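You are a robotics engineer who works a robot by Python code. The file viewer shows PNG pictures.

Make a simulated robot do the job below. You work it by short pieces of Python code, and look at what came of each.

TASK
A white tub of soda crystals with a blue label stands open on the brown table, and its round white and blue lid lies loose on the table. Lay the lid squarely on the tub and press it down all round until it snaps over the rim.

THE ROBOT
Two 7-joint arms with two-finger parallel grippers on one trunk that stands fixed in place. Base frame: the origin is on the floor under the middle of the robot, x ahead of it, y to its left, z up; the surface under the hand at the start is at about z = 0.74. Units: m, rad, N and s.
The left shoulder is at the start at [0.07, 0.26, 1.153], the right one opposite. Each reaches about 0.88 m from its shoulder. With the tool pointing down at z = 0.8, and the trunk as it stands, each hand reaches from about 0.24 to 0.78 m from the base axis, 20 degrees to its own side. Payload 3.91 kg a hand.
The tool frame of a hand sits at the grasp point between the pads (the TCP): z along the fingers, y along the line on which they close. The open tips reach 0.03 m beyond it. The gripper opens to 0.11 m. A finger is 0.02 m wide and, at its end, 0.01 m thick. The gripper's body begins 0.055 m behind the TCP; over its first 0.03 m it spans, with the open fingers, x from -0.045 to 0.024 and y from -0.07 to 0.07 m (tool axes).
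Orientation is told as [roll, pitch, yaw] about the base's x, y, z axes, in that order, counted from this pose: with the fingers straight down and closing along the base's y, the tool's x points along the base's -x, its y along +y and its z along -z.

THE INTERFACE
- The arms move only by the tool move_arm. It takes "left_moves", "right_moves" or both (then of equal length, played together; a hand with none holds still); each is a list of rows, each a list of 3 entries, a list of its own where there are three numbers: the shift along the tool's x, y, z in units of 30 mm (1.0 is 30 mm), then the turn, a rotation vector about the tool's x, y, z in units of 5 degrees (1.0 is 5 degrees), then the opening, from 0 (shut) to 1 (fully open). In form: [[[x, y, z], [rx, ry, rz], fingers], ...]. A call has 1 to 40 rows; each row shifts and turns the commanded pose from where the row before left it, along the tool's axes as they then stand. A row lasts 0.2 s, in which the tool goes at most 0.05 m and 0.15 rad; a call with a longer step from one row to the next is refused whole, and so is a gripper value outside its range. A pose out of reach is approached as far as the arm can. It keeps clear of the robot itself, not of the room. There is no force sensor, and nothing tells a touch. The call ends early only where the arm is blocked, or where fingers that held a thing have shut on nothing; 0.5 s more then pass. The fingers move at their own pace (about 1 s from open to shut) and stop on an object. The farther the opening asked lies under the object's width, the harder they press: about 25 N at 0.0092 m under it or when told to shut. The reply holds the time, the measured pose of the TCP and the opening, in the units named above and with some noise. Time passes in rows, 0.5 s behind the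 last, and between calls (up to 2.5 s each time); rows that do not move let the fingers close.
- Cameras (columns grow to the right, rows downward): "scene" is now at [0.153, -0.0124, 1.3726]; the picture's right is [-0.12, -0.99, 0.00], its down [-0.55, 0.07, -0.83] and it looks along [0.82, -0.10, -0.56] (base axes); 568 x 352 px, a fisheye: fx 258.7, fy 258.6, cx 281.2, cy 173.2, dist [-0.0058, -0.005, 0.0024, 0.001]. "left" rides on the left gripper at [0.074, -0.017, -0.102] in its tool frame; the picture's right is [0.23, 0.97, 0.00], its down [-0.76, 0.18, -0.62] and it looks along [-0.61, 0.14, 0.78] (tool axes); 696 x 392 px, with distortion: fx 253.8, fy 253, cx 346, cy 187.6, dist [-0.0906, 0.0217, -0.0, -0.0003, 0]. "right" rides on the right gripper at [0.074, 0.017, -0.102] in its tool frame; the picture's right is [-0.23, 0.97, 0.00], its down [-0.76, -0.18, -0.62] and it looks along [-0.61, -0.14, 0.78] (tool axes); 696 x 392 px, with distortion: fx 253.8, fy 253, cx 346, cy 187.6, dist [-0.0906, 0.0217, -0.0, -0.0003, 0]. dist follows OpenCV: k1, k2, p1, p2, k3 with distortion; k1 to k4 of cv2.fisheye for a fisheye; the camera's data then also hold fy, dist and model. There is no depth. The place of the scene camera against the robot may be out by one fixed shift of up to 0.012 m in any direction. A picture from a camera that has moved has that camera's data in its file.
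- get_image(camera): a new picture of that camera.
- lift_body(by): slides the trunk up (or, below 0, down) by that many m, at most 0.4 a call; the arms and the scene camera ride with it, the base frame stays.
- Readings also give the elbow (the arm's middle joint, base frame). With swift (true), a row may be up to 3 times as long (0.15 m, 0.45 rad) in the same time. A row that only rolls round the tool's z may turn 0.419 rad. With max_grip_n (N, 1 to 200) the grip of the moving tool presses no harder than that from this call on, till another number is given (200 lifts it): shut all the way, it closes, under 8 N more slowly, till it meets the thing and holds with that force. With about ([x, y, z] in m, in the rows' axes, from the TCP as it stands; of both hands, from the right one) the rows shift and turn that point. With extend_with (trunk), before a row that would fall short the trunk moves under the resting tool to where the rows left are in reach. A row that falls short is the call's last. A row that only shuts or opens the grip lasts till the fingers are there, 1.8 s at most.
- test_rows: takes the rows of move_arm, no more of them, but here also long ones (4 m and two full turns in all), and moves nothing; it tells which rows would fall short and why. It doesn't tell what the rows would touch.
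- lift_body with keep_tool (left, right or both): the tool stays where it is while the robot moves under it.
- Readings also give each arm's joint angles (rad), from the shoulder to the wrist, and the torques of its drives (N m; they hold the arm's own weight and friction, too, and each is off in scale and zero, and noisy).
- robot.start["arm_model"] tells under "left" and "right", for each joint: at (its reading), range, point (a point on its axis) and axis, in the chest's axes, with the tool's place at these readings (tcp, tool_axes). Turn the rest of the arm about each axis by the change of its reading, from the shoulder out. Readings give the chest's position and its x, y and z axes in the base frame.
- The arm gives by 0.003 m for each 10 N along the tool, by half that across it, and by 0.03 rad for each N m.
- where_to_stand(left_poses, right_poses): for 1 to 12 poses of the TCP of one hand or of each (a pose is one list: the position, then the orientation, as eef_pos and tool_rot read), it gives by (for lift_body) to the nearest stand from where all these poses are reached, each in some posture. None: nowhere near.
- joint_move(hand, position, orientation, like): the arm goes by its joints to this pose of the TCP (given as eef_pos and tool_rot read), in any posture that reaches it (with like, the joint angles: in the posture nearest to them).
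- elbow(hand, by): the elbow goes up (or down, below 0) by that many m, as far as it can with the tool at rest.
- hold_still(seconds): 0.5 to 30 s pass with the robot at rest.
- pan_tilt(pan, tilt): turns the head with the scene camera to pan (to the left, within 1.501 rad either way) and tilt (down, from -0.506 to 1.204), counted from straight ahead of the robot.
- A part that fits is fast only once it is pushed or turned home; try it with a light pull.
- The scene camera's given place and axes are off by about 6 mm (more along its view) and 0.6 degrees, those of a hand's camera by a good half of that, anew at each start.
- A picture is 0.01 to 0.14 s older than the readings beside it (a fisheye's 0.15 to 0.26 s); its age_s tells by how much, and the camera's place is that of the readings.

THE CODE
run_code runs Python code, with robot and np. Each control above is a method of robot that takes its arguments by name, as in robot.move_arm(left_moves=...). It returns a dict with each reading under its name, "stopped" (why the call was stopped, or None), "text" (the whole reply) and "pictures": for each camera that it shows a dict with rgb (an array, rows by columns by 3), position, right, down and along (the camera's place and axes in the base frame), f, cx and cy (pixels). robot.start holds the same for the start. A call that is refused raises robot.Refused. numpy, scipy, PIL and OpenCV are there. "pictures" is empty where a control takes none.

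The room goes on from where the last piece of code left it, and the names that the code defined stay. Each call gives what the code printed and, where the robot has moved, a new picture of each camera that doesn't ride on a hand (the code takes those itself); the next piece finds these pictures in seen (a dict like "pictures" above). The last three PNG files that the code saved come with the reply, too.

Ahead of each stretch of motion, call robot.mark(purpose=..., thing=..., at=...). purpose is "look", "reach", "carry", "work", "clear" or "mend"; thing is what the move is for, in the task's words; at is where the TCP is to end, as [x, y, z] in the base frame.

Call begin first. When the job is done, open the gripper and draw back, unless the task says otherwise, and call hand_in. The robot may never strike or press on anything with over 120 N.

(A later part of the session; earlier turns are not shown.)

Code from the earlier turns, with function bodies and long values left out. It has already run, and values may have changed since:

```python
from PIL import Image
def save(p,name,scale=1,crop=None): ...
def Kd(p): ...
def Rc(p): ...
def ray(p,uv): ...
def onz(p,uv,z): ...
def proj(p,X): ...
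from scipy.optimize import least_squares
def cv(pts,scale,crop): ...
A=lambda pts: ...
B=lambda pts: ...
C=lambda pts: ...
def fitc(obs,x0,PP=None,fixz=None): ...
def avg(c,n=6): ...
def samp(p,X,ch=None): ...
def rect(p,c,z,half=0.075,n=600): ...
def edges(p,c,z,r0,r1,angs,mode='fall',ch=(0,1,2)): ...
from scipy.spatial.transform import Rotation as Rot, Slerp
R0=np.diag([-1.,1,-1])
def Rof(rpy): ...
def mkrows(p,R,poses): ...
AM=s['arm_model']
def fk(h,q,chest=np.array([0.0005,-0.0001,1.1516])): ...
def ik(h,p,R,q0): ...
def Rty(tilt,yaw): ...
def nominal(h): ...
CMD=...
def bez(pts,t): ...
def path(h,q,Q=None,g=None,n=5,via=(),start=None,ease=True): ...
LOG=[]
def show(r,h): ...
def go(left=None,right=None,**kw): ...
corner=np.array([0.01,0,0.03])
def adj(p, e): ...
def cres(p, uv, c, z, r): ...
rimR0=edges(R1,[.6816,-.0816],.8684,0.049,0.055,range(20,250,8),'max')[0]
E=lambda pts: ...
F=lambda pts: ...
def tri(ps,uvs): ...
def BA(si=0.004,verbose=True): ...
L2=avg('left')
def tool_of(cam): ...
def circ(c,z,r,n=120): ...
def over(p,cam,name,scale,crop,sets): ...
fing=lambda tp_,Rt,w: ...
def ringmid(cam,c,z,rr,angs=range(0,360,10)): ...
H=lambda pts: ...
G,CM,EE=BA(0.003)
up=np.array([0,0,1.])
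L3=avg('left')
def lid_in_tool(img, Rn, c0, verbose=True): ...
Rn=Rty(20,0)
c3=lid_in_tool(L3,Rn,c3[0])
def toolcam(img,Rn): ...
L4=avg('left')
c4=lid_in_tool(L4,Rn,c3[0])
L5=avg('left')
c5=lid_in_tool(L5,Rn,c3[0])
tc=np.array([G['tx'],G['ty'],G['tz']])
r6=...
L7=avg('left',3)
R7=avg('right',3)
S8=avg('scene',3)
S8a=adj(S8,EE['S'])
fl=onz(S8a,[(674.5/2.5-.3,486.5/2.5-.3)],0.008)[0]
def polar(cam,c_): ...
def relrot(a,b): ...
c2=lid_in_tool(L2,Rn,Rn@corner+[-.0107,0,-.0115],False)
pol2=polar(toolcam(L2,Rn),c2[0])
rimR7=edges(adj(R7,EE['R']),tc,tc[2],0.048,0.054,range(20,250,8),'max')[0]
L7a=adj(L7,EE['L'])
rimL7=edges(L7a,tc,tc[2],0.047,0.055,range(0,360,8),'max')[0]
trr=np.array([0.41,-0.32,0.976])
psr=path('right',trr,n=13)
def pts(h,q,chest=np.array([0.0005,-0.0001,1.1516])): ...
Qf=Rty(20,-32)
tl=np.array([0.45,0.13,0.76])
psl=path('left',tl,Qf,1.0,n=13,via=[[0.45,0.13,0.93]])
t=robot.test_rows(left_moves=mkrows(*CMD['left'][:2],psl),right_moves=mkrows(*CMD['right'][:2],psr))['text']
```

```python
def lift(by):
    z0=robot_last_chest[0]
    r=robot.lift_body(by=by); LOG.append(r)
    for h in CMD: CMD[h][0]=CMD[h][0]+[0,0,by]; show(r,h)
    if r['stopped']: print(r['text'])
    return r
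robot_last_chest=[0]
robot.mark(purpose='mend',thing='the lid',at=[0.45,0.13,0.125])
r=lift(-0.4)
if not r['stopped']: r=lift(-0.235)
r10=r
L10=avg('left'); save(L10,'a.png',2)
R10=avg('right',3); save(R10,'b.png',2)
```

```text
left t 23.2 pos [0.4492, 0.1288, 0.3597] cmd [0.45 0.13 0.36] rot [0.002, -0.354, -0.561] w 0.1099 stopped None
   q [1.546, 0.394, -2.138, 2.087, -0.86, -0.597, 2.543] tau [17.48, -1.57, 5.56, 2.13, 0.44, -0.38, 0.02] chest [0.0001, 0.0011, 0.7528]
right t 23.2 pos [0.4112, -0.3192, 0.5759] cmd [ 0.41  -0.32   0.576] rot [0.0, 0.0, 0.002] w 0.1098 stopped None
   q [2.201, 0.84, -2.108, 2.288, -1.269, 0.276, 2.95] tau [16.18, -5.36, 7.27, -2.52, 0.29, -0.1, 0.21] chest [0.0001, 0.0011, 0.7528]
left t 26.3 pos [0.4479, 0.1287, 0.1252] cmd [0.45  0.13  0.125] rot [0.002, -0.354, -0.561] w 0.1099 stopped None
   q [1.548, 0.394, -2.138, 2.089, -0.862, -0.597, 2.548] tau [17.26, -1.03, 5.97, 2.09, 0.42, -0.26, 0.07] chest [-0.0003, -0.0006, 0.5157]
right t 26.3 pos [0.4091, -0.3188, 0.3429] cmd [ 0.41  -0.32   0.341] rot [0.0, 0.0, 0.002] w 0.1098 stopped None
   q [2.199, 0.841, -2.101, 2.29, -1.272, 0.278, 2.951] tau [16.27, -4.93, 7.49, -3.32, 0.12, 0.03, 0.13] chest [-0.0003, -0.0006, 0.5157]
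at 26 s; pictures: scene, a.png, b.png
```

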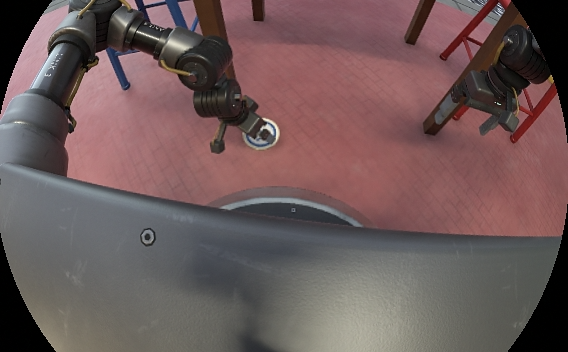

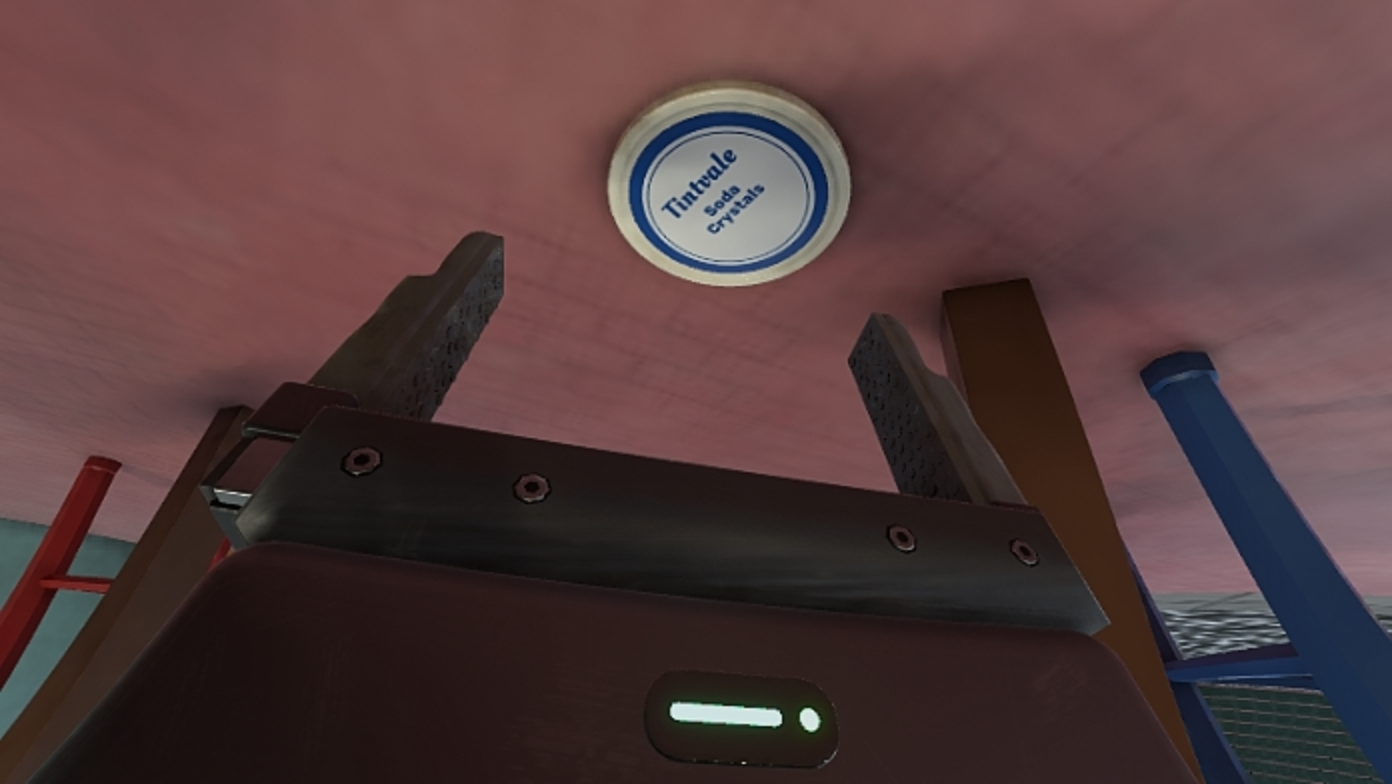

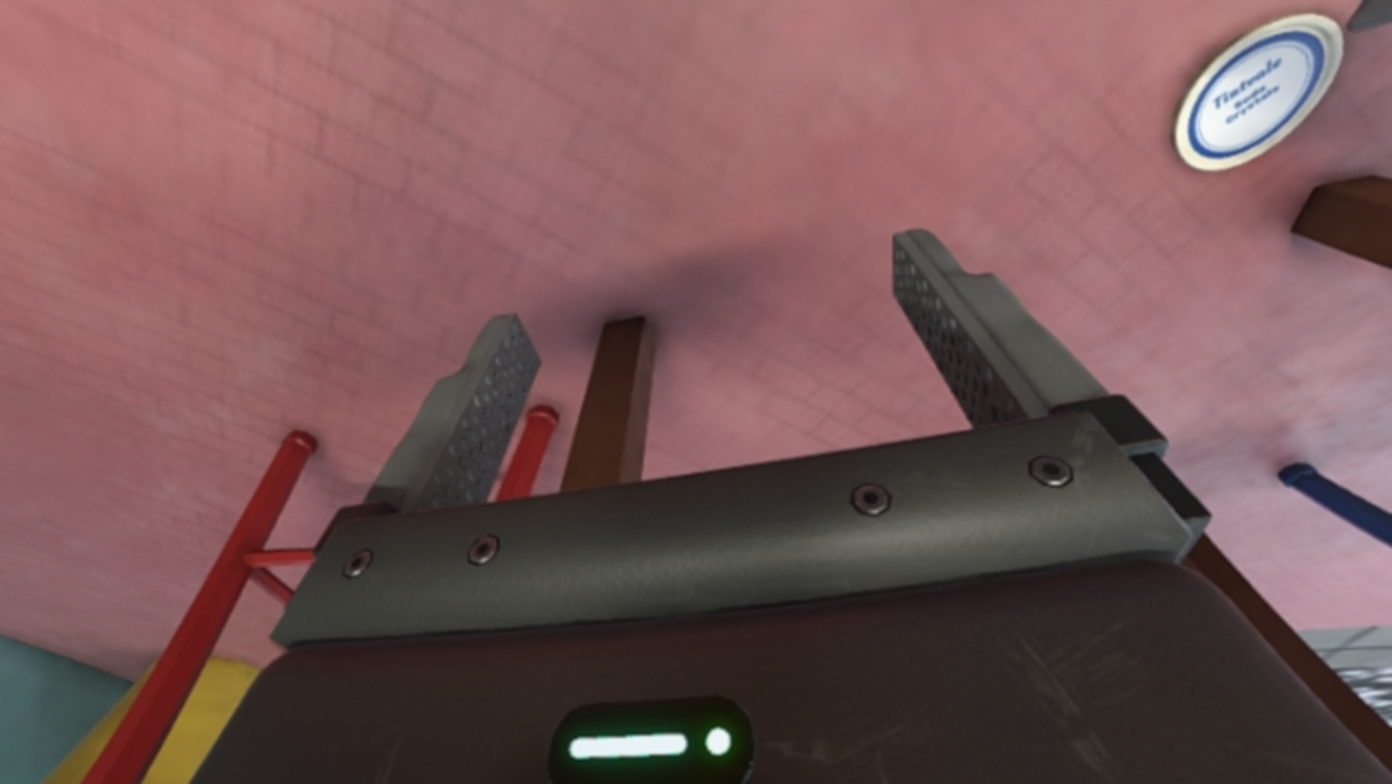

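```python
cam=toolcam(L10,Rn); g_=onz(cam,[(728/2,197/2)],-0.118)[0]; print(g_)
c10=lid_in_tool(L10,Rn,g_); c10=lid_in_tool(L10,Rn,c10[0])
print('rot vs first',relrot(pol2,polar(cam,c10[0])))
L10a=adj(L10,EE['L']); tp_,Rt=tool_of(L10a); w=tp_+Rt@Rn.T@c10[1][:3]; print(tp_,Rot.from_matrix(Rt@R0).as_euler('xyz'),w)
uv=ringmid(L10a,w,w[2],G['rr'])
for z in [.006,.007,.008,.009]: print(fitc({'a':uv},[*w,.04],{'a':L10a},z))
# text angle in the first grasp
from scipy.ndimage import rotate
im=rect(toolcam(L2,Rn),c2[0],c2[0][2],.034,340).astype(float); m=np.clip(0.85-im[...,0]/(im[...,2]+1),0,1); yy,xx=np.mgrid[:340,:340]; m*=np.hypot(yy-170,xx-170)<165
an=np.arange(14,24,.25); print('text',an[np.argmax([(np.diff(rotate(m,-a,reshape=False,order=1).sum(1))**2).sum() for a in an])])
Image.fromarray(rect(cam,c10[0],c10[0][2],.065,600)).save('a.png')
print('leg',onz(L10a,np.array([(944,292),(1030,279)])/2,0))
```

```text
[ 0.03915121  0.01668383 -0.118     ]
level fit [ 0.044   0.0172 -0.1193] 0.0001 72 free fit [ 0.0437  0.0172 -0.1189  0.0047  0.0045] 6e-05
level fit [ 0.044   0.0172 -0.1193] 0.0001 72 free fit [ 0.0437  0.0172 -0.1189  0.0047  0.0045] 6e-05
rot vs first 45.5
[0.44778008 0.12889355 0.12620864] [ 0.00139431 -0.35802582 -0.55898406] [0.49491485 0.11985799 0.00774489]
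(array([0.4963, 0.1193, 0.006 , 0.0427]), np.float64(0.0001))
(array([0.4955, 0.1196, 0.007 , 0.0425]), np.float64(0.0001))
(array([0.4948, 0.1199, 0.008 , 0.0422]), np.float64(0.0001))
(array([0.494 , 0.1202, 0.009 , 0.042 ]), np.float64(0.0001))
text 20.25
leg [[0.59165621 0.21852361 0.        ]
 [0.59122557 0.26285887 0.        ]]
at 26 s; pictures: a.png
```

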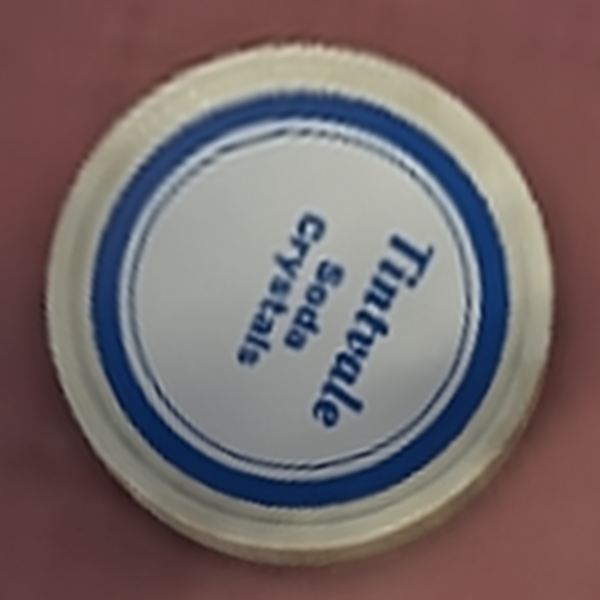

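```python
CMD['left']=[np.array([0.4482,0.1287,0.1255]),Rof([0.001,-0.354,-0.561]),1.0]
yawf=-25.5; Qf=Rty(20,yawf); Z=lambda y:Rot.from_euler('z',y,degrees=True).as_matrix()
fw=Z(yawf)[:,0];lt=Z(yawf)[:,1]
tgt=np.array([0.4947,0.1199,0.0135])-0.005*fw-Qf@corner
ps=path('left',tgt,Qf,n=8,via=[tgt+[0,0,.04]])
t=robot.test_rows(left_moves=mkrows(*CMD['left'][:2],ps+[(tgt-[0,0,.016],Qf,1)]))['text'];print(t)
if t.startswith('every'):
    robot.mark(purpose='mend',thing='the lid',at=tgt.round(3).tolist())
    r11=go(left=ps); print(r11['left_elbow'])
    L11=avg('left'); save(L11,'a.png',5,(215,10,485,210))
    c11=lid_in_tool(L11,Rn,Rn@corner+[.005,0,-.0058]); c11=lid_in_tool(L11,Rn,c11[0])
```

```text
every row is in reach
left t 28.3 pos [0.4907, 0.1235, 0.0438] cmd [0.4894 0.1224 0.0451] rot [0.003, -0.346, -0.446] w 0.1099 stopped None
   q [1.377, 0.34, -2.154, 1.768, -0.726, -0.571, 2.414] tau [18.35, -1.52, 6.06, 2.53, 0.44, -0.27, 0.03] chest [-0.0001, 0.0004, 0.5182]
[0.4245, 0.3619, 0.4327]
level fit [ 0.0066 -0.0008 -0.0371] 0.00013 72 free fit [ 0.0067 -0.0006 -0.0372 -0.0027  0.0065] 7e-05
level fit [ 0.0066 -0.0008 -0.0371] 0.00013 72 free fit [ 0.0067 -0.0006 -0.0372 -0.0026  0.0064] 7e-05
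at 28 s; pictures: scene, a.png
```

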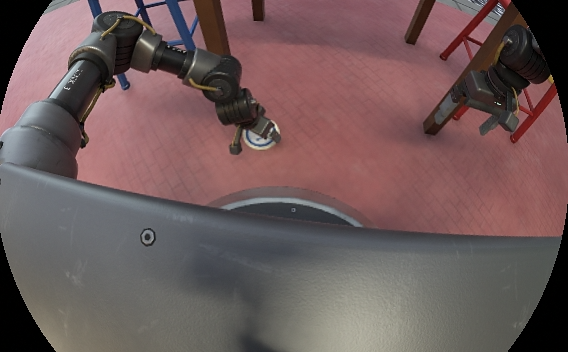

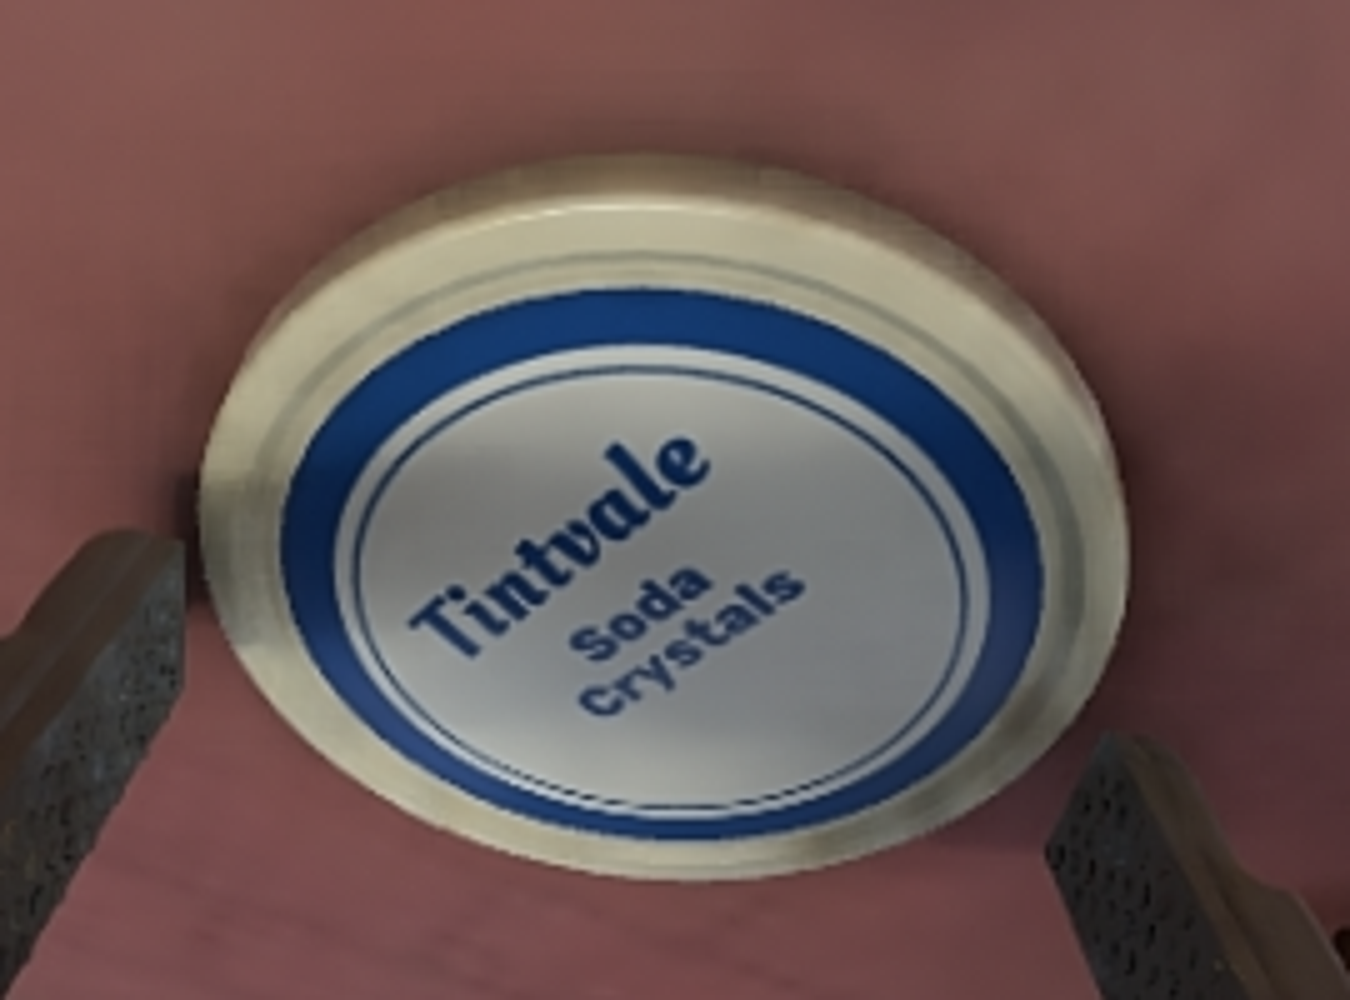

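```python
tgt=CMD['left'][0]-0.00055*lt+0.001*fw-0.004*up
robot.mark(purpose='mend',thing='the lid',at=(tgt-0.008*up).round(3).tolist())
r12=go(left=path('left',tgt,n=2))
L12=avg('left',4)
c12=lid_in_tool(L12,Rn,c11[0]+[-.001,.0005,.004])
```

```text
left t 29.0 pos [0.4889, 0.1224, 0.0407] cmd [0.4901 0.1215 0.0411] rot [-0.001, -0.346, -0.445] w 0.1098 stopped None
   q [1.37, 0.339, -2.154, 1.759, -0.719, -0.571, 2.407] tau [17.37, -1.67, 5.82, 2.49, 0.4, -0.27, 0.04] chest [-0.0002, 0.0003, 0.5183]
level fit [ 0.006   0.0001 -0.0342] 8e-05 72 free fit [ 0.0061  0.0001 -0.0342 -0.0012  0.0014] 8e-05
at 29 s; pictures: scene
```

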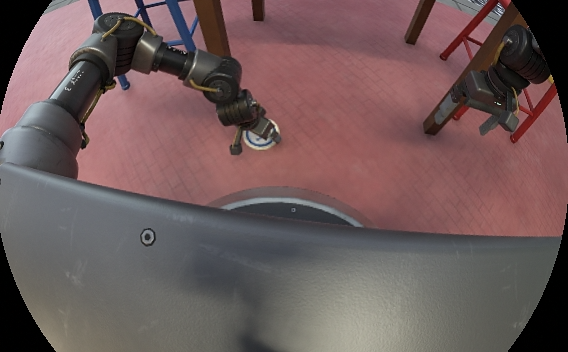

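```python
b=CMD['left'][0]+0.00025*lt
ps=[(b-d*up,Qf,1) for d in [.001,.003,.005,.007,.0085,.0092]]
r13=go(left=ps)
L13=avg('left',4); save(L13,'a.png',5,(215,10,485,210))
def find(img,guesses):
    best=None
    for g in guesses:
        try:
            c_=lid_in_tool(img,Rn,g,False); c_=lid_in_tool(img,Rn,c_[0],False)
            cam=toolcam(img,Rn); uv=ringmid(cam,c_[0],c_[0][2],G['rr']); e=np.std(np.linalg.norm(onz(cam,uv,c_[0][2])[:,:2]-c_[0][:2],axis=1))
            if best is None or e<best[0]: best=(e,c_)
        except Exception as ex: pass
    return lid_in_tool(img,Rn,best[1][0])
c13=find(L13,[[.006,0,z] for z in(-.025,-.028,-.031)])
```

```text
left t 30.4 pos [0.4905, 0.1226, 0.0311] cmd [0.4902 0.1217 0.0319] rot [0.001, -0.346, -0.445] w 0.1098 stopped None
   q [1.349, 0.333, -2.157, 1.735, -0.7, -0.572, 2.384] tau [16.81, -1.15, 5.46, 1.84, 0.34, -0.1, 0.06] chest [-0.0002, 0.0003, 0.5182]
level fit [ 0.0069  0.     -0.0251] 0.00012 72 free fit [ 0.007   0.0001 -0.0252 -0.0028  0.0046] 7e-05
at 30 s; pictures: scene, a.png
```

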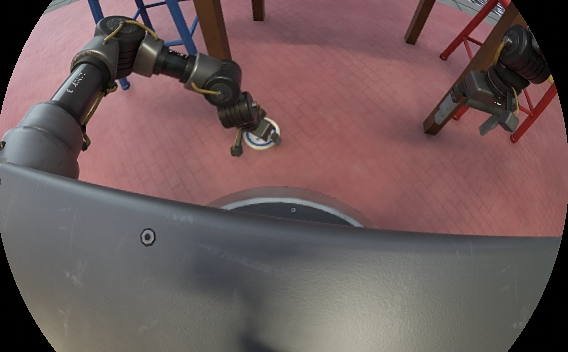

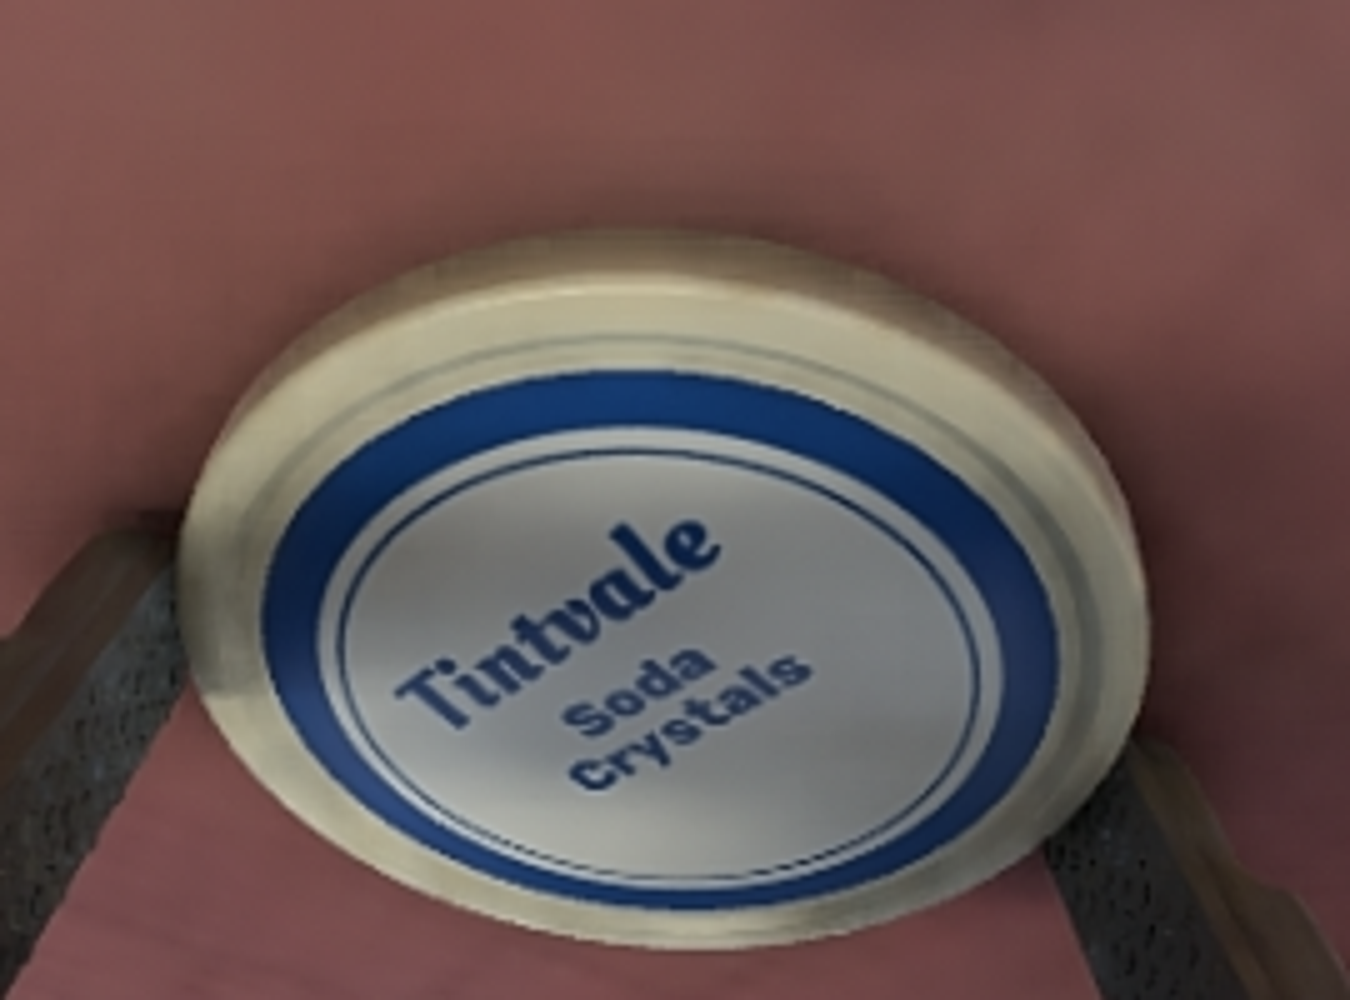

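```python
gh=0.1045/0.11
r14=go(left=[(CMD['left'][0],Qf,gh)]*2,max_grip_n=12)
L14=avg('left',3); c14=find(L14,[c13[0]])
if abs(c14[0]-c13[0]).max()<0.0015 and r14['left_gripper_width']>0.106:
    tgt=CMD['left'][0]+[-0.012,0.003,0.035]
    robot.mark(purpose='mend',thing='the lid',at=tgt.round(3).tolist())
    r15=go(left=path('left',tgt,n=5,via=[CMD['left'][0]+[0,0,.02]]))
    L15=avg('left',4); c15=find(L15,[c13[0]]); save(L15,'a.png',2)
```

```text
left t 31.2 pos [0.4907, 0.1226, 0.031] cmd [0.4902 0.1217 0.0319] rot [0.0, -0.348, -0.435] w 0.1094 stopped None
   q [1.347, 0.335, -2.154, 1.733, -0.702, -0.576, 2.391] tau [17.34, -1.84, 5.39, 2.68, 0.33, 0.05, -0.05] chest [-0.0002, 0.0003, 0.5182]
level fit [ 0.0066  0.0001 -0.025 ] 9e-05 72 free fit [ 0.0067  0.0002 -0.0251 -0.0012  0.003 ] 7e-05
left t 32.6 pos [0.4783, 0.1254, 0.0652] cmd [0.4782 0.1247 0.0669] rot [0.0, -0.348, -0.435] w 0.1094 stopped None
   q [1.419, 0.356, -2.145, 1.861, -0.782, -0.595, 2.494] tau [18.18, -1.94, 5.75, 2.55, 0.26, -0.16, 0.13] chest [-0.0001, 0.0004, 0.5177]
level fit [ 0.0066  0.0001 -0.025 ] 9e-05 72 free fit [ 0.0067  0.0002 -0.0251 -0.0011  0.0031] 7e-05
at 33 s; pictures: scene, a.png
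```

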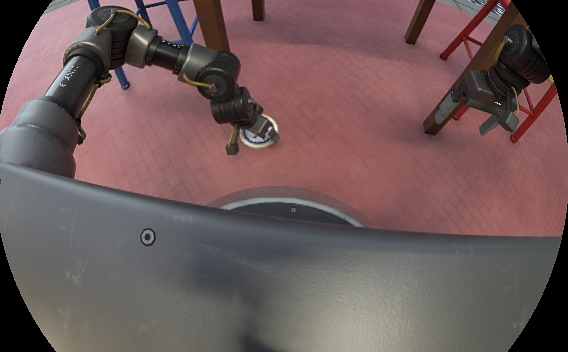

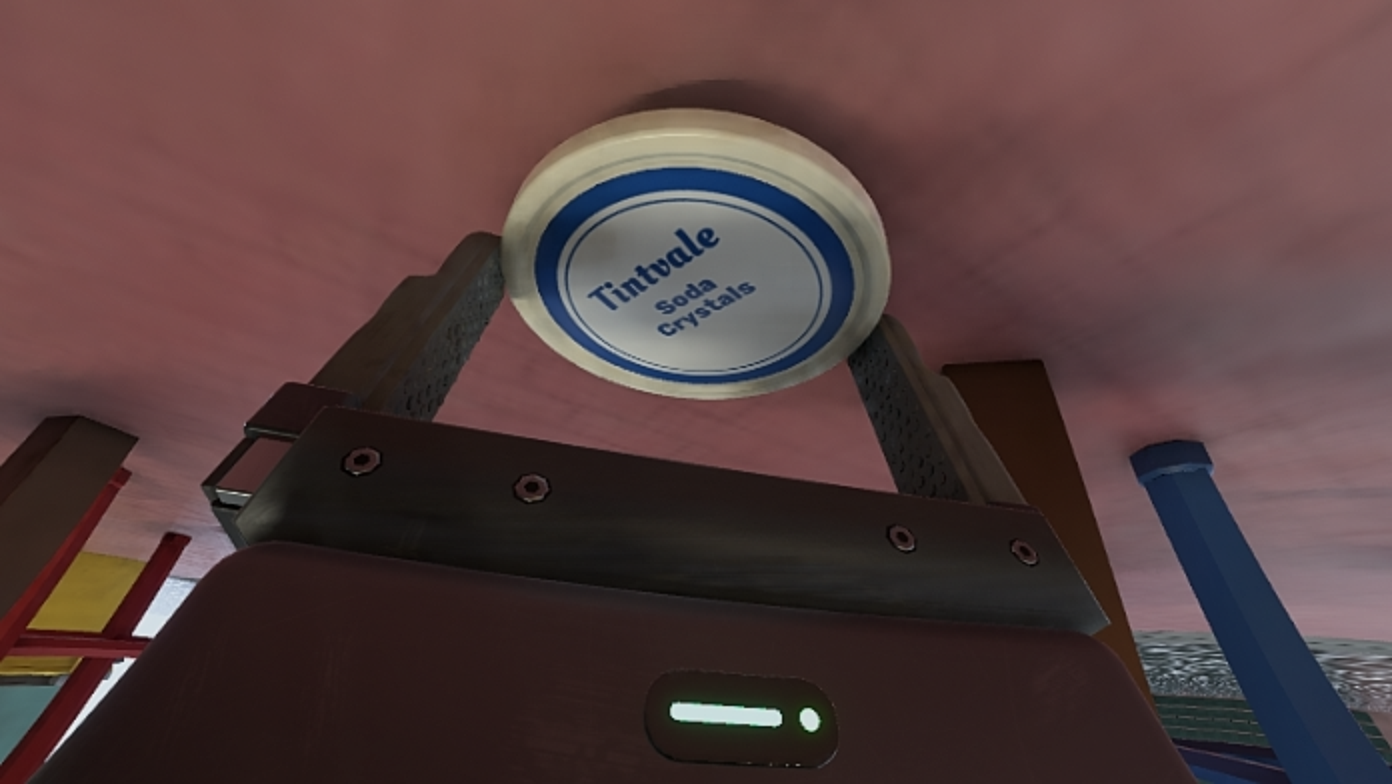

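```python
tgt=np.array([0.45,0.125,0.17]); Qf2=Rty(20,-32)
ps=path('left',tgt,Qf2,n=8)
t=robot.test_rows(left_moves=mkrows(*CMD['left'][:2],ps))['text'];print(t)
if t.startswith('every'):
    robot.mark(purpose='mend',thing='the lid',at=[0.45,0.125,0.805])
    r16=go(left=ps); print(r16['left_elbow'],r16['right_elbow'])
    L16=avg('left',2); c16=find(L16,[c15[0]])
    if not r16['stopped'] and abs(c16[1]-c15[1])[:3].max()<0.0005 and r16['left_elbow'][0]<0.445:
        r=lift(0.4); L17=avg('left',1); c17=find(L17,[c15[0]])
        if not r['stopped'] and abs(c17[1]-c15[1])[:3].max()<0.0005:
            r=lift(0.235); L18=avg('left',3); c18=find(L18,[c15[0]]); save(L18,'a.png',2)
```

```text
every row is in reach
left t 34.5 pos [0.4504, 0.1244, 0.1692] cmd [0.45  0.125 0.17 ] rot [0.002, -0.347, -0.553] w 0.1094 stopped None
   q [1.641, 0.389, -2.082, 2.152, -0.963, -0.517, 2.658] tau [17.38, -2.47, 5.95, 1.47, 0.22, -0.24, 0.1] chest [-0.0, -0.0002, 0.5167]
[0.4307, 0.3802, 0.5254] [0.3017, -0.5239, 0.663]
level fit [ 0.0066  0.0001 -0.025 ] 9e-05 72 free fit [ 0.0067  0.0001 -0.0251 -0.0012  0.0028] 7e-05
left t 39.9 pos [0.4505, 0.1261, 0.5683] cmd [0.45  0.125 0.57 ] rot [0.002, -0.347, -0.553] w 0.1094 stopped None
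   q [1.644, 0.382, -2.094, 2.152, -0.951, -0.518, 2.662] tau [18.42, -1.34, 6.48, 1.84, 0.14, -0.26, 0.12] chest [0.0002, -0.0003, 0.9176]
right t 39.9 pos [0.4097, -0.3193, 0.7412] cmd [ 0.41  -0.32   0.741] rot [0.0, 0.002, 0.0] w 0.1098 stopped None
   q [2.196, 0.841, -2.107, 2.292, -1.269, 0.272, 2.951] tau [17.1, -5.45, 7.29, -2.65, 0.18, 0.08, 0.09] chest [0.0002, -0.0003, 0.9176]
level fit [ 0.0066  0.0001 -0.025 ] 9e-05 72 free fit [ 0.0066  0.0001 -0.0251 -0.001   0.0031] 7e-05
left t 43.4 pos [0.4516, 0.1248, 0.8026] cmd [0.45  0.125 0.805] rot [0.002, -0.347, -0.553] w 0.1094 stopped None
   q [1.644, 0.384, -2.091, 2.15, -0.953, -0.517, 2.66] tau [18.41, -1.51, 6.06, 2.27, 0.14, -0.15, 0.09] chest [0.0006, -0.0002, 1.1523]
right t 43.4 pos [0.4107, -0.3202, 0.9764] cmd [ 0.41  -0.32   0.976] rot [0.0, 0.002, 0.0] w 0.1098 stopped None
   q [2.196, 0.841, -2.107, 2.29, -1.271, 0.272, 2.95] tau [16.77, -5.69, 7.81, -3.36, 0.11, 0.14, 0.08] chest [0.0006, -0.0002, 1.1523]
level fit [ 0.0066  0.0001 -0.025 ] 9e-05 72 free fit [ 0.0067  0.0001 -0.0251 -0.0012  0.003 ] 6e-05
at 43 s; pictures: scene, a.png
```

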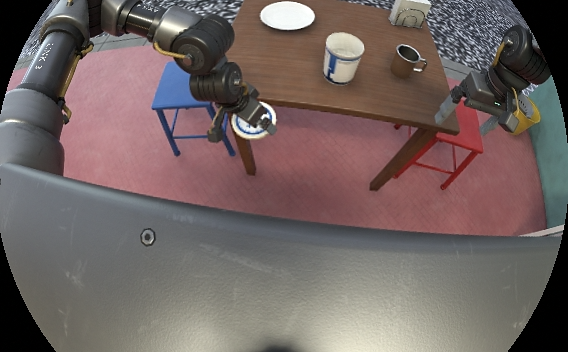

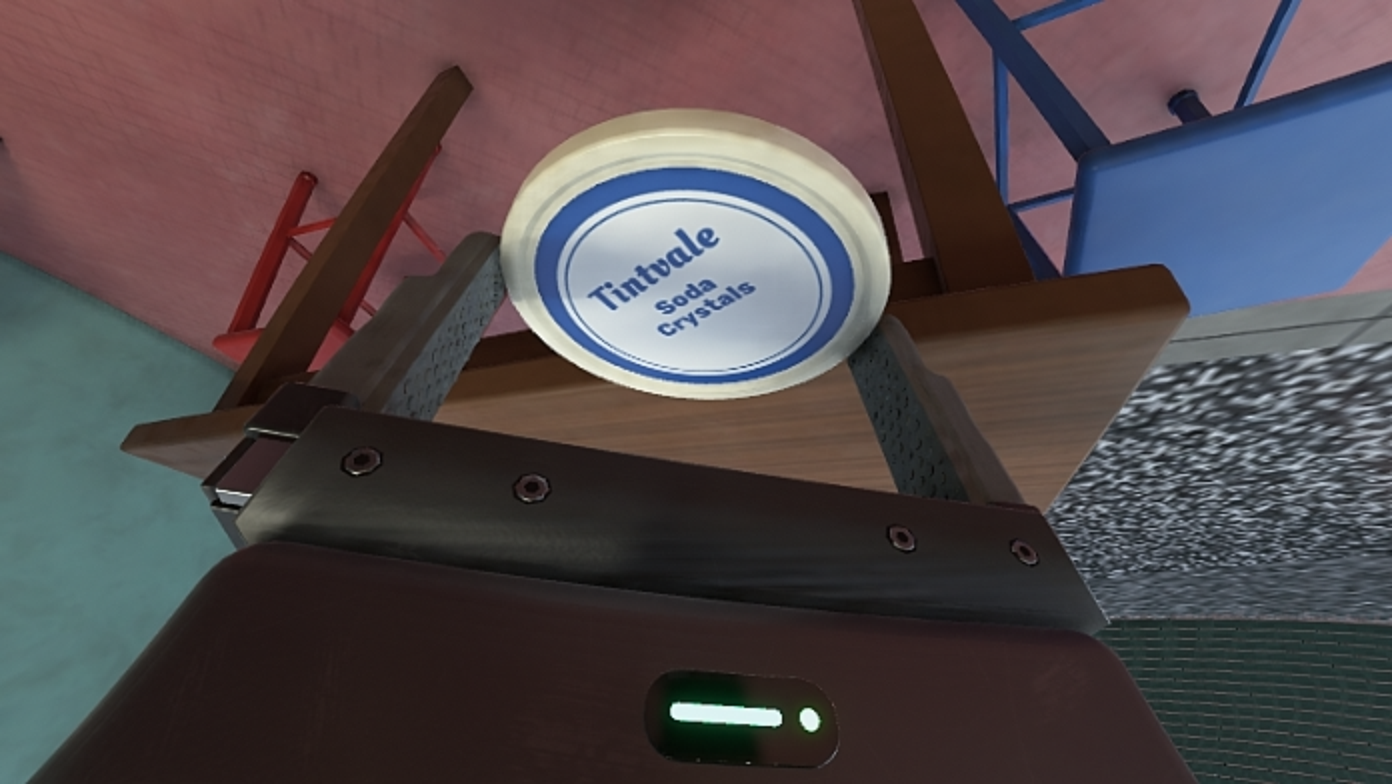

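```python
lid_t=Rn.T@c18[0]; tc=np.array([0.6807,-0.0873,0.8631])
Qp=Rty(20,-35)
tgt=tc+[0,0,0.030]-Qp@lid_t
p0=CMD['left'][0]; n=17
ps=path('left',tgt,Qp,n=n,via=[p0+[0.06,-0.02,.11],tgt+[-.05,.05,.025]])
for q,Q,g in ps:
    l=q+Q@lid_t; print(round(np.linalg.norm(l[:2]-tc[:2]),3),round(l[2]-.008-tc[2],3),end=' | ')
psr=path('right',[0.565,-0.235,0.945],Rty(18,52),1.0,n=n)
t=robot.test_rows(left_moves=mkrows(*CMD['left'][:2],ps+[(tgt-[0,0,.04],Qp,gh)]),right_moves=mkrows(*CMD['right'][:2],psr+[psr[-1]]))['text'];print(t)
ok=all(np.linalg.norm((q+Q@lid_t-tc)[:2])>.15 or (q+Q@lid_t-tc)[2]>.025 for q,Q,g in ps)
if ok and t.startswith('every'):
    robot.mark(purpose='carry',thing='the lid',at=tgt.round(3).tolist())
    r19=go(left=ps,right=psr)
    L19=avg('left'); save(L19,'a.png',4,(190,0,510,230))
    c19=find(L19,[c18[0]])
    R19=avg('right'); save(R19,'b.png',2)
    S19=avg('scene',3); save(S19,'c.png',10,(290,0,390,100))
```

```text
0.305 -0.088 | 0.3 -0.079 | 0.29 -0.066 | 0.276 -0.05 | 0.257 -0.033 | 0.234 -0.016 | 0.206 -0.001 | 0.175 0.011 | 0.143 0.02 | 0.111 0.027 | 0.082 0.03 | 0.056 0.03 | 0.035 0.029 | 0.02 0.027 | 0.009 0.025 | 0.002 0.023 | 0.0 0.022 | every row is in reach
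left t 47.3 pos [0.6793, -0.0815, 0.9153] cmd [ 0.6752 -0.0836  0.9181] rot [-0.001, -0.343, -0.606] w 0.1094 stopped None
   q [1.742, -0.29, -2.084, 0.747, -0.967, 0.346, 2.169] tau [22.81, -0.32, 3.32, -3.21, 0.51, -0.11, 0.09] chest [-0.0011, 0.0008, 1.1509]
right t 47.3 pos [0.5661, -0.2347, 0.9446] cmd [ 0.565 -0.235  0.945] rot [0.001, -0.313, 0.906] w 0.1098 stopped None
   q [1.962, 0.668, -2.059, 1.829, -0.953, 0.155, 1.848] tau [22.48, -1.72, 8.61, -2.27, 0.77, -0.12, 0.21] chest [-0.0011, 0.0008, 1.1509]
level fit [ 0.0066  0.0001 -0.0251] 9e-05 72 free fit [ 0.0067  0.0002 -0.0252 -0.0012  0.003 ] 7e-05
at 47 s; pictures: scene, a.png, b.png, c.png
```

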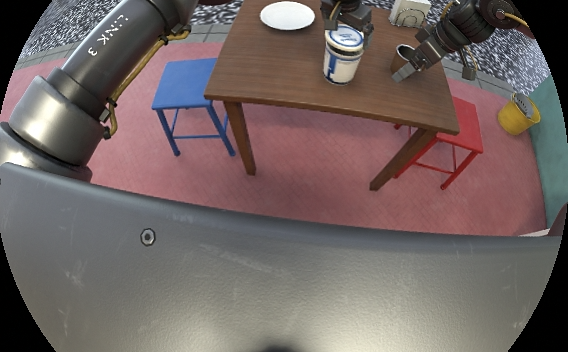

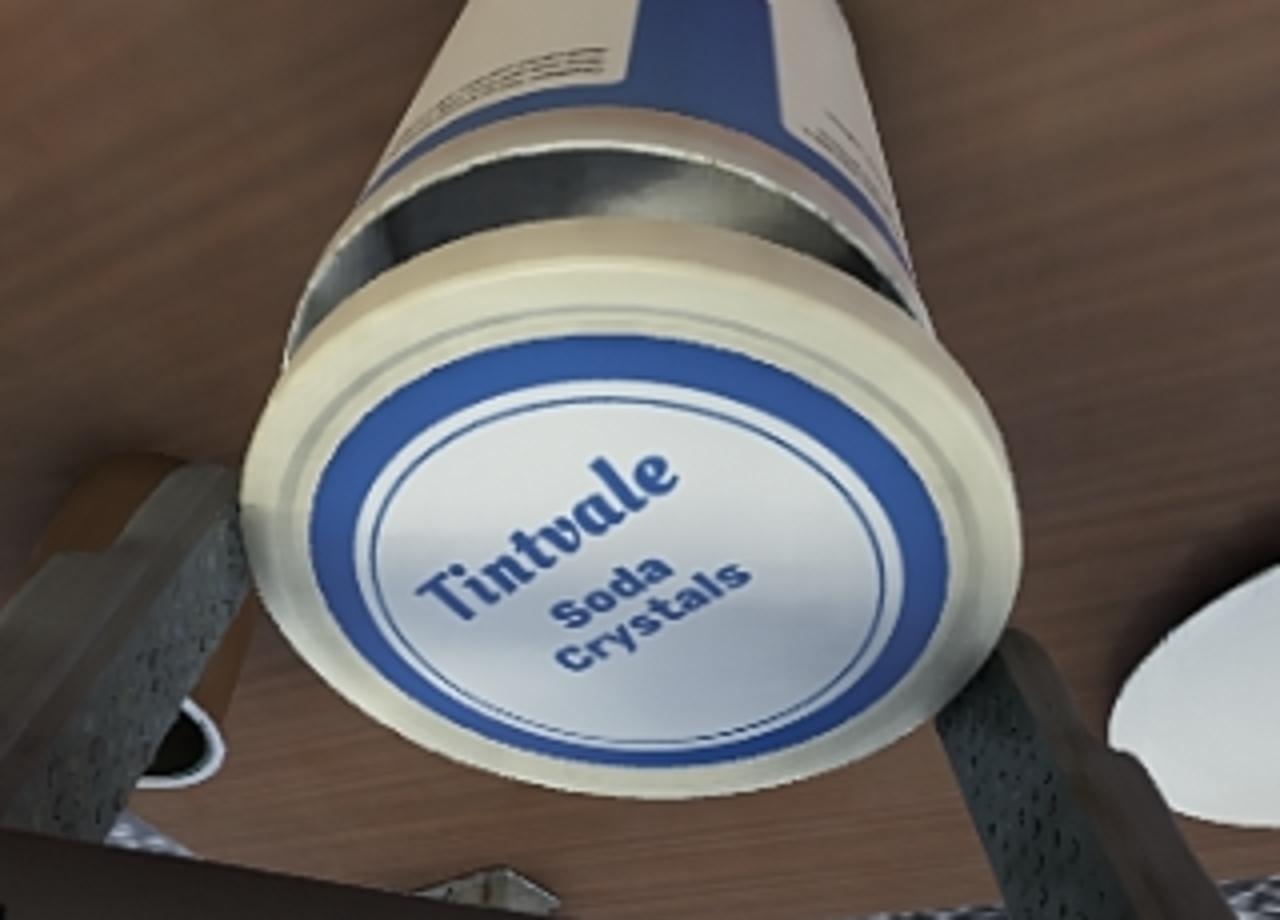

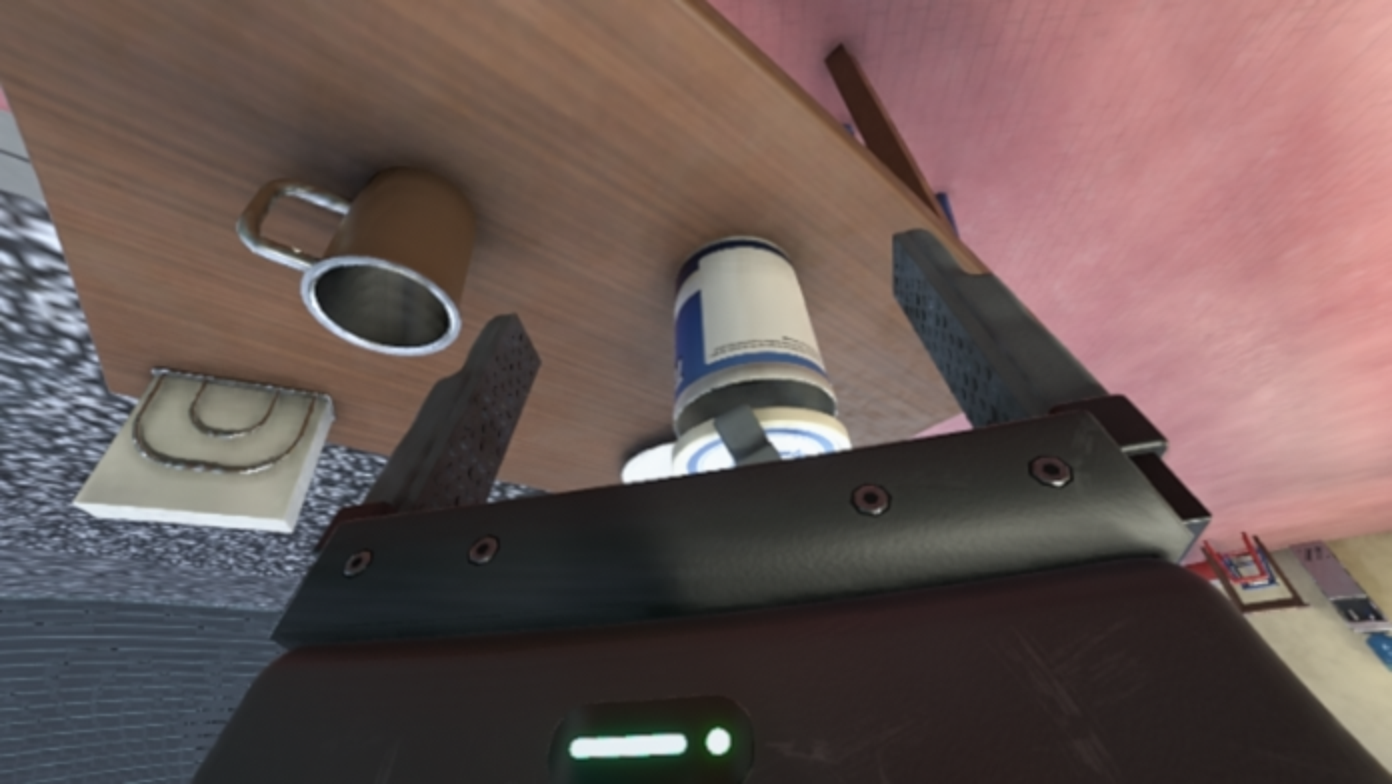

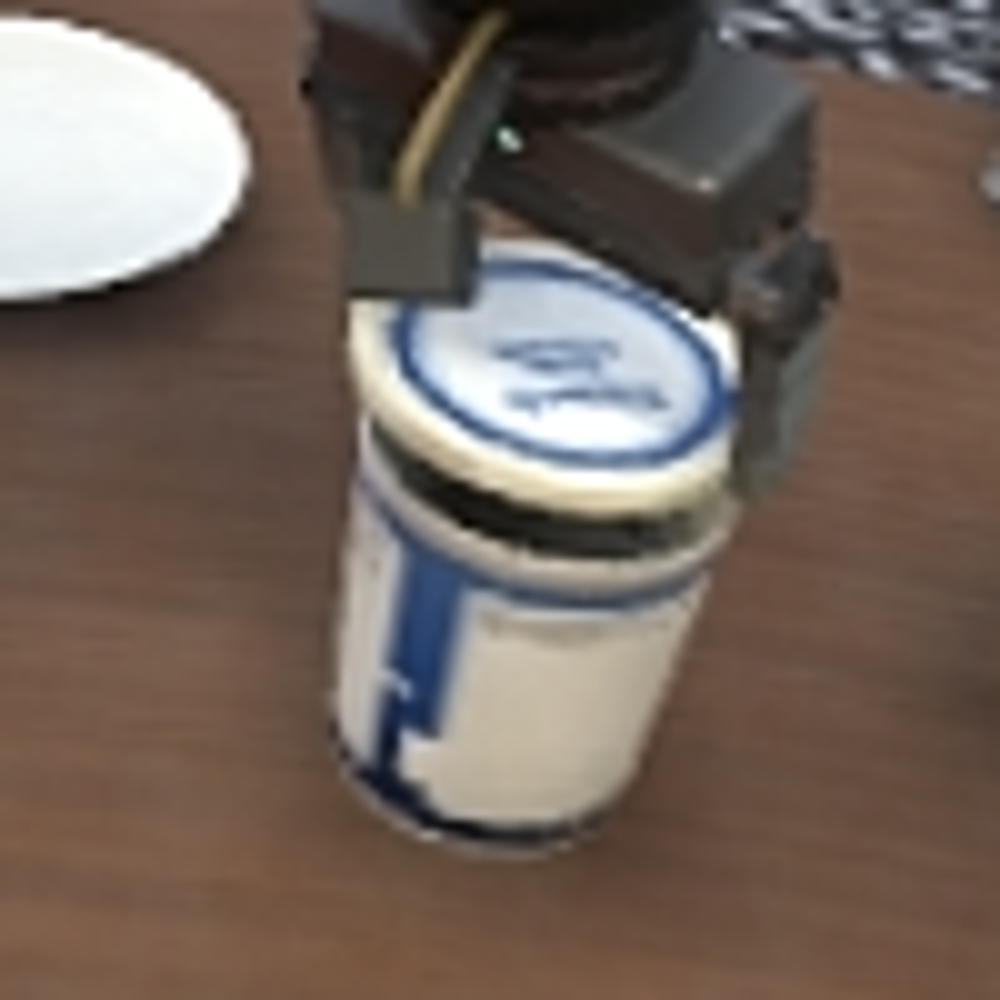

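```python
cam=toolcam(L19,Rn); cl_=c19[1][:3]
J=lambda pts: cv(pts,4,(190,0))
man=J([(289,352),(305,298),(345,245),(400,202),(470,167),(540,149),(600,145),(680,153),(760,181),(830,222),(885,272),(918,318)])
def fit_r(cam,uv,r,x0):
    r_=least_squares(lambda x:cres(cam,uv,x[:2],x[2],r),x0,loss='soft_l1',f_scale=.3,x_scale=.001); return r_.x,np.std(r_.fun),np.sqrt(np.diag(np.linalg.inv(r_.jac.T@r_.jac)))*.3
x,e,sd=fit_r(cam,man,0.0507,cl_-[0,0,.03]); print(x-cl_,e)
uv,aa=edges(cam,x,x[2],0.0485,0.053,range(108,252,3),'max')
for rr_ in [.0505,.0507,.0509]:
    x,e,sd=fit_r(cam,uv,rr_,x); print(rr_,(x-cl_).round(4),e,sd,len(uv))
x,e,sd=fit_r(cam,uv,.0507,x); rim19=x
over(L19,cam,'a.png',7,(245,10,455,140),[(circ(x,x[2],.0507),(255,0,0)),(circ(cl_,x[2],.0507),(0,255,0))])
L19a=adj(L19,EE['L']); tp_,Rt=tool_of(L19a); print('tool',tp_,Rot.from_matrix(Rt@R0).as_euler('xyz'),'rim world',tp_+Rt@Rn.T@x,'lid world',tp_+Rt@Rn.T@cl_)
lw=tc+Z(-35)@(cl_-x)
R19a=adj(R19,EE['R'])
over(R19,R19a,'b.png',12,(325,165,435,250),[(circ(tc,tc[2],.0507),(255,0,0)),(circ(lw,lw[2]-.0075,.0548),(0,255,0)),(circ(lw,lw[2],G['rr']),(255,0,255))])
```

```text
[-0.00176849 -0.00439363 -0.0249319 ] 0.3510956384646765
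0.0505 [-0.0033 -0.0045 -0.0229] 1.069344683935295 [1.98692884e-04 6.30132845e-05 4.28058981e-04] 46
0.0507 [-0.0029 -0.0045 -0.0233] 1.0693446840828498 [1.99479788e-04 6.32628421e-05 4.29754267e-04] 46
0.0509 [-0.0024 -0.0044 -0.0238] 1.0693446842096175 [2.00266690e-04 6.35123998e-05 4.31449551e-04] 46
tool [ 0.67854658 -0.08195907  0.91537047] [-0.00156522 -0.34375068 -0.60606792] rim world [ 0.6789779  -0.0875836   0.86685786] lid world [ 0.68399119 -0.08558909  0.8901786 ]
at 47 s; pictures: a.png, b.png
```

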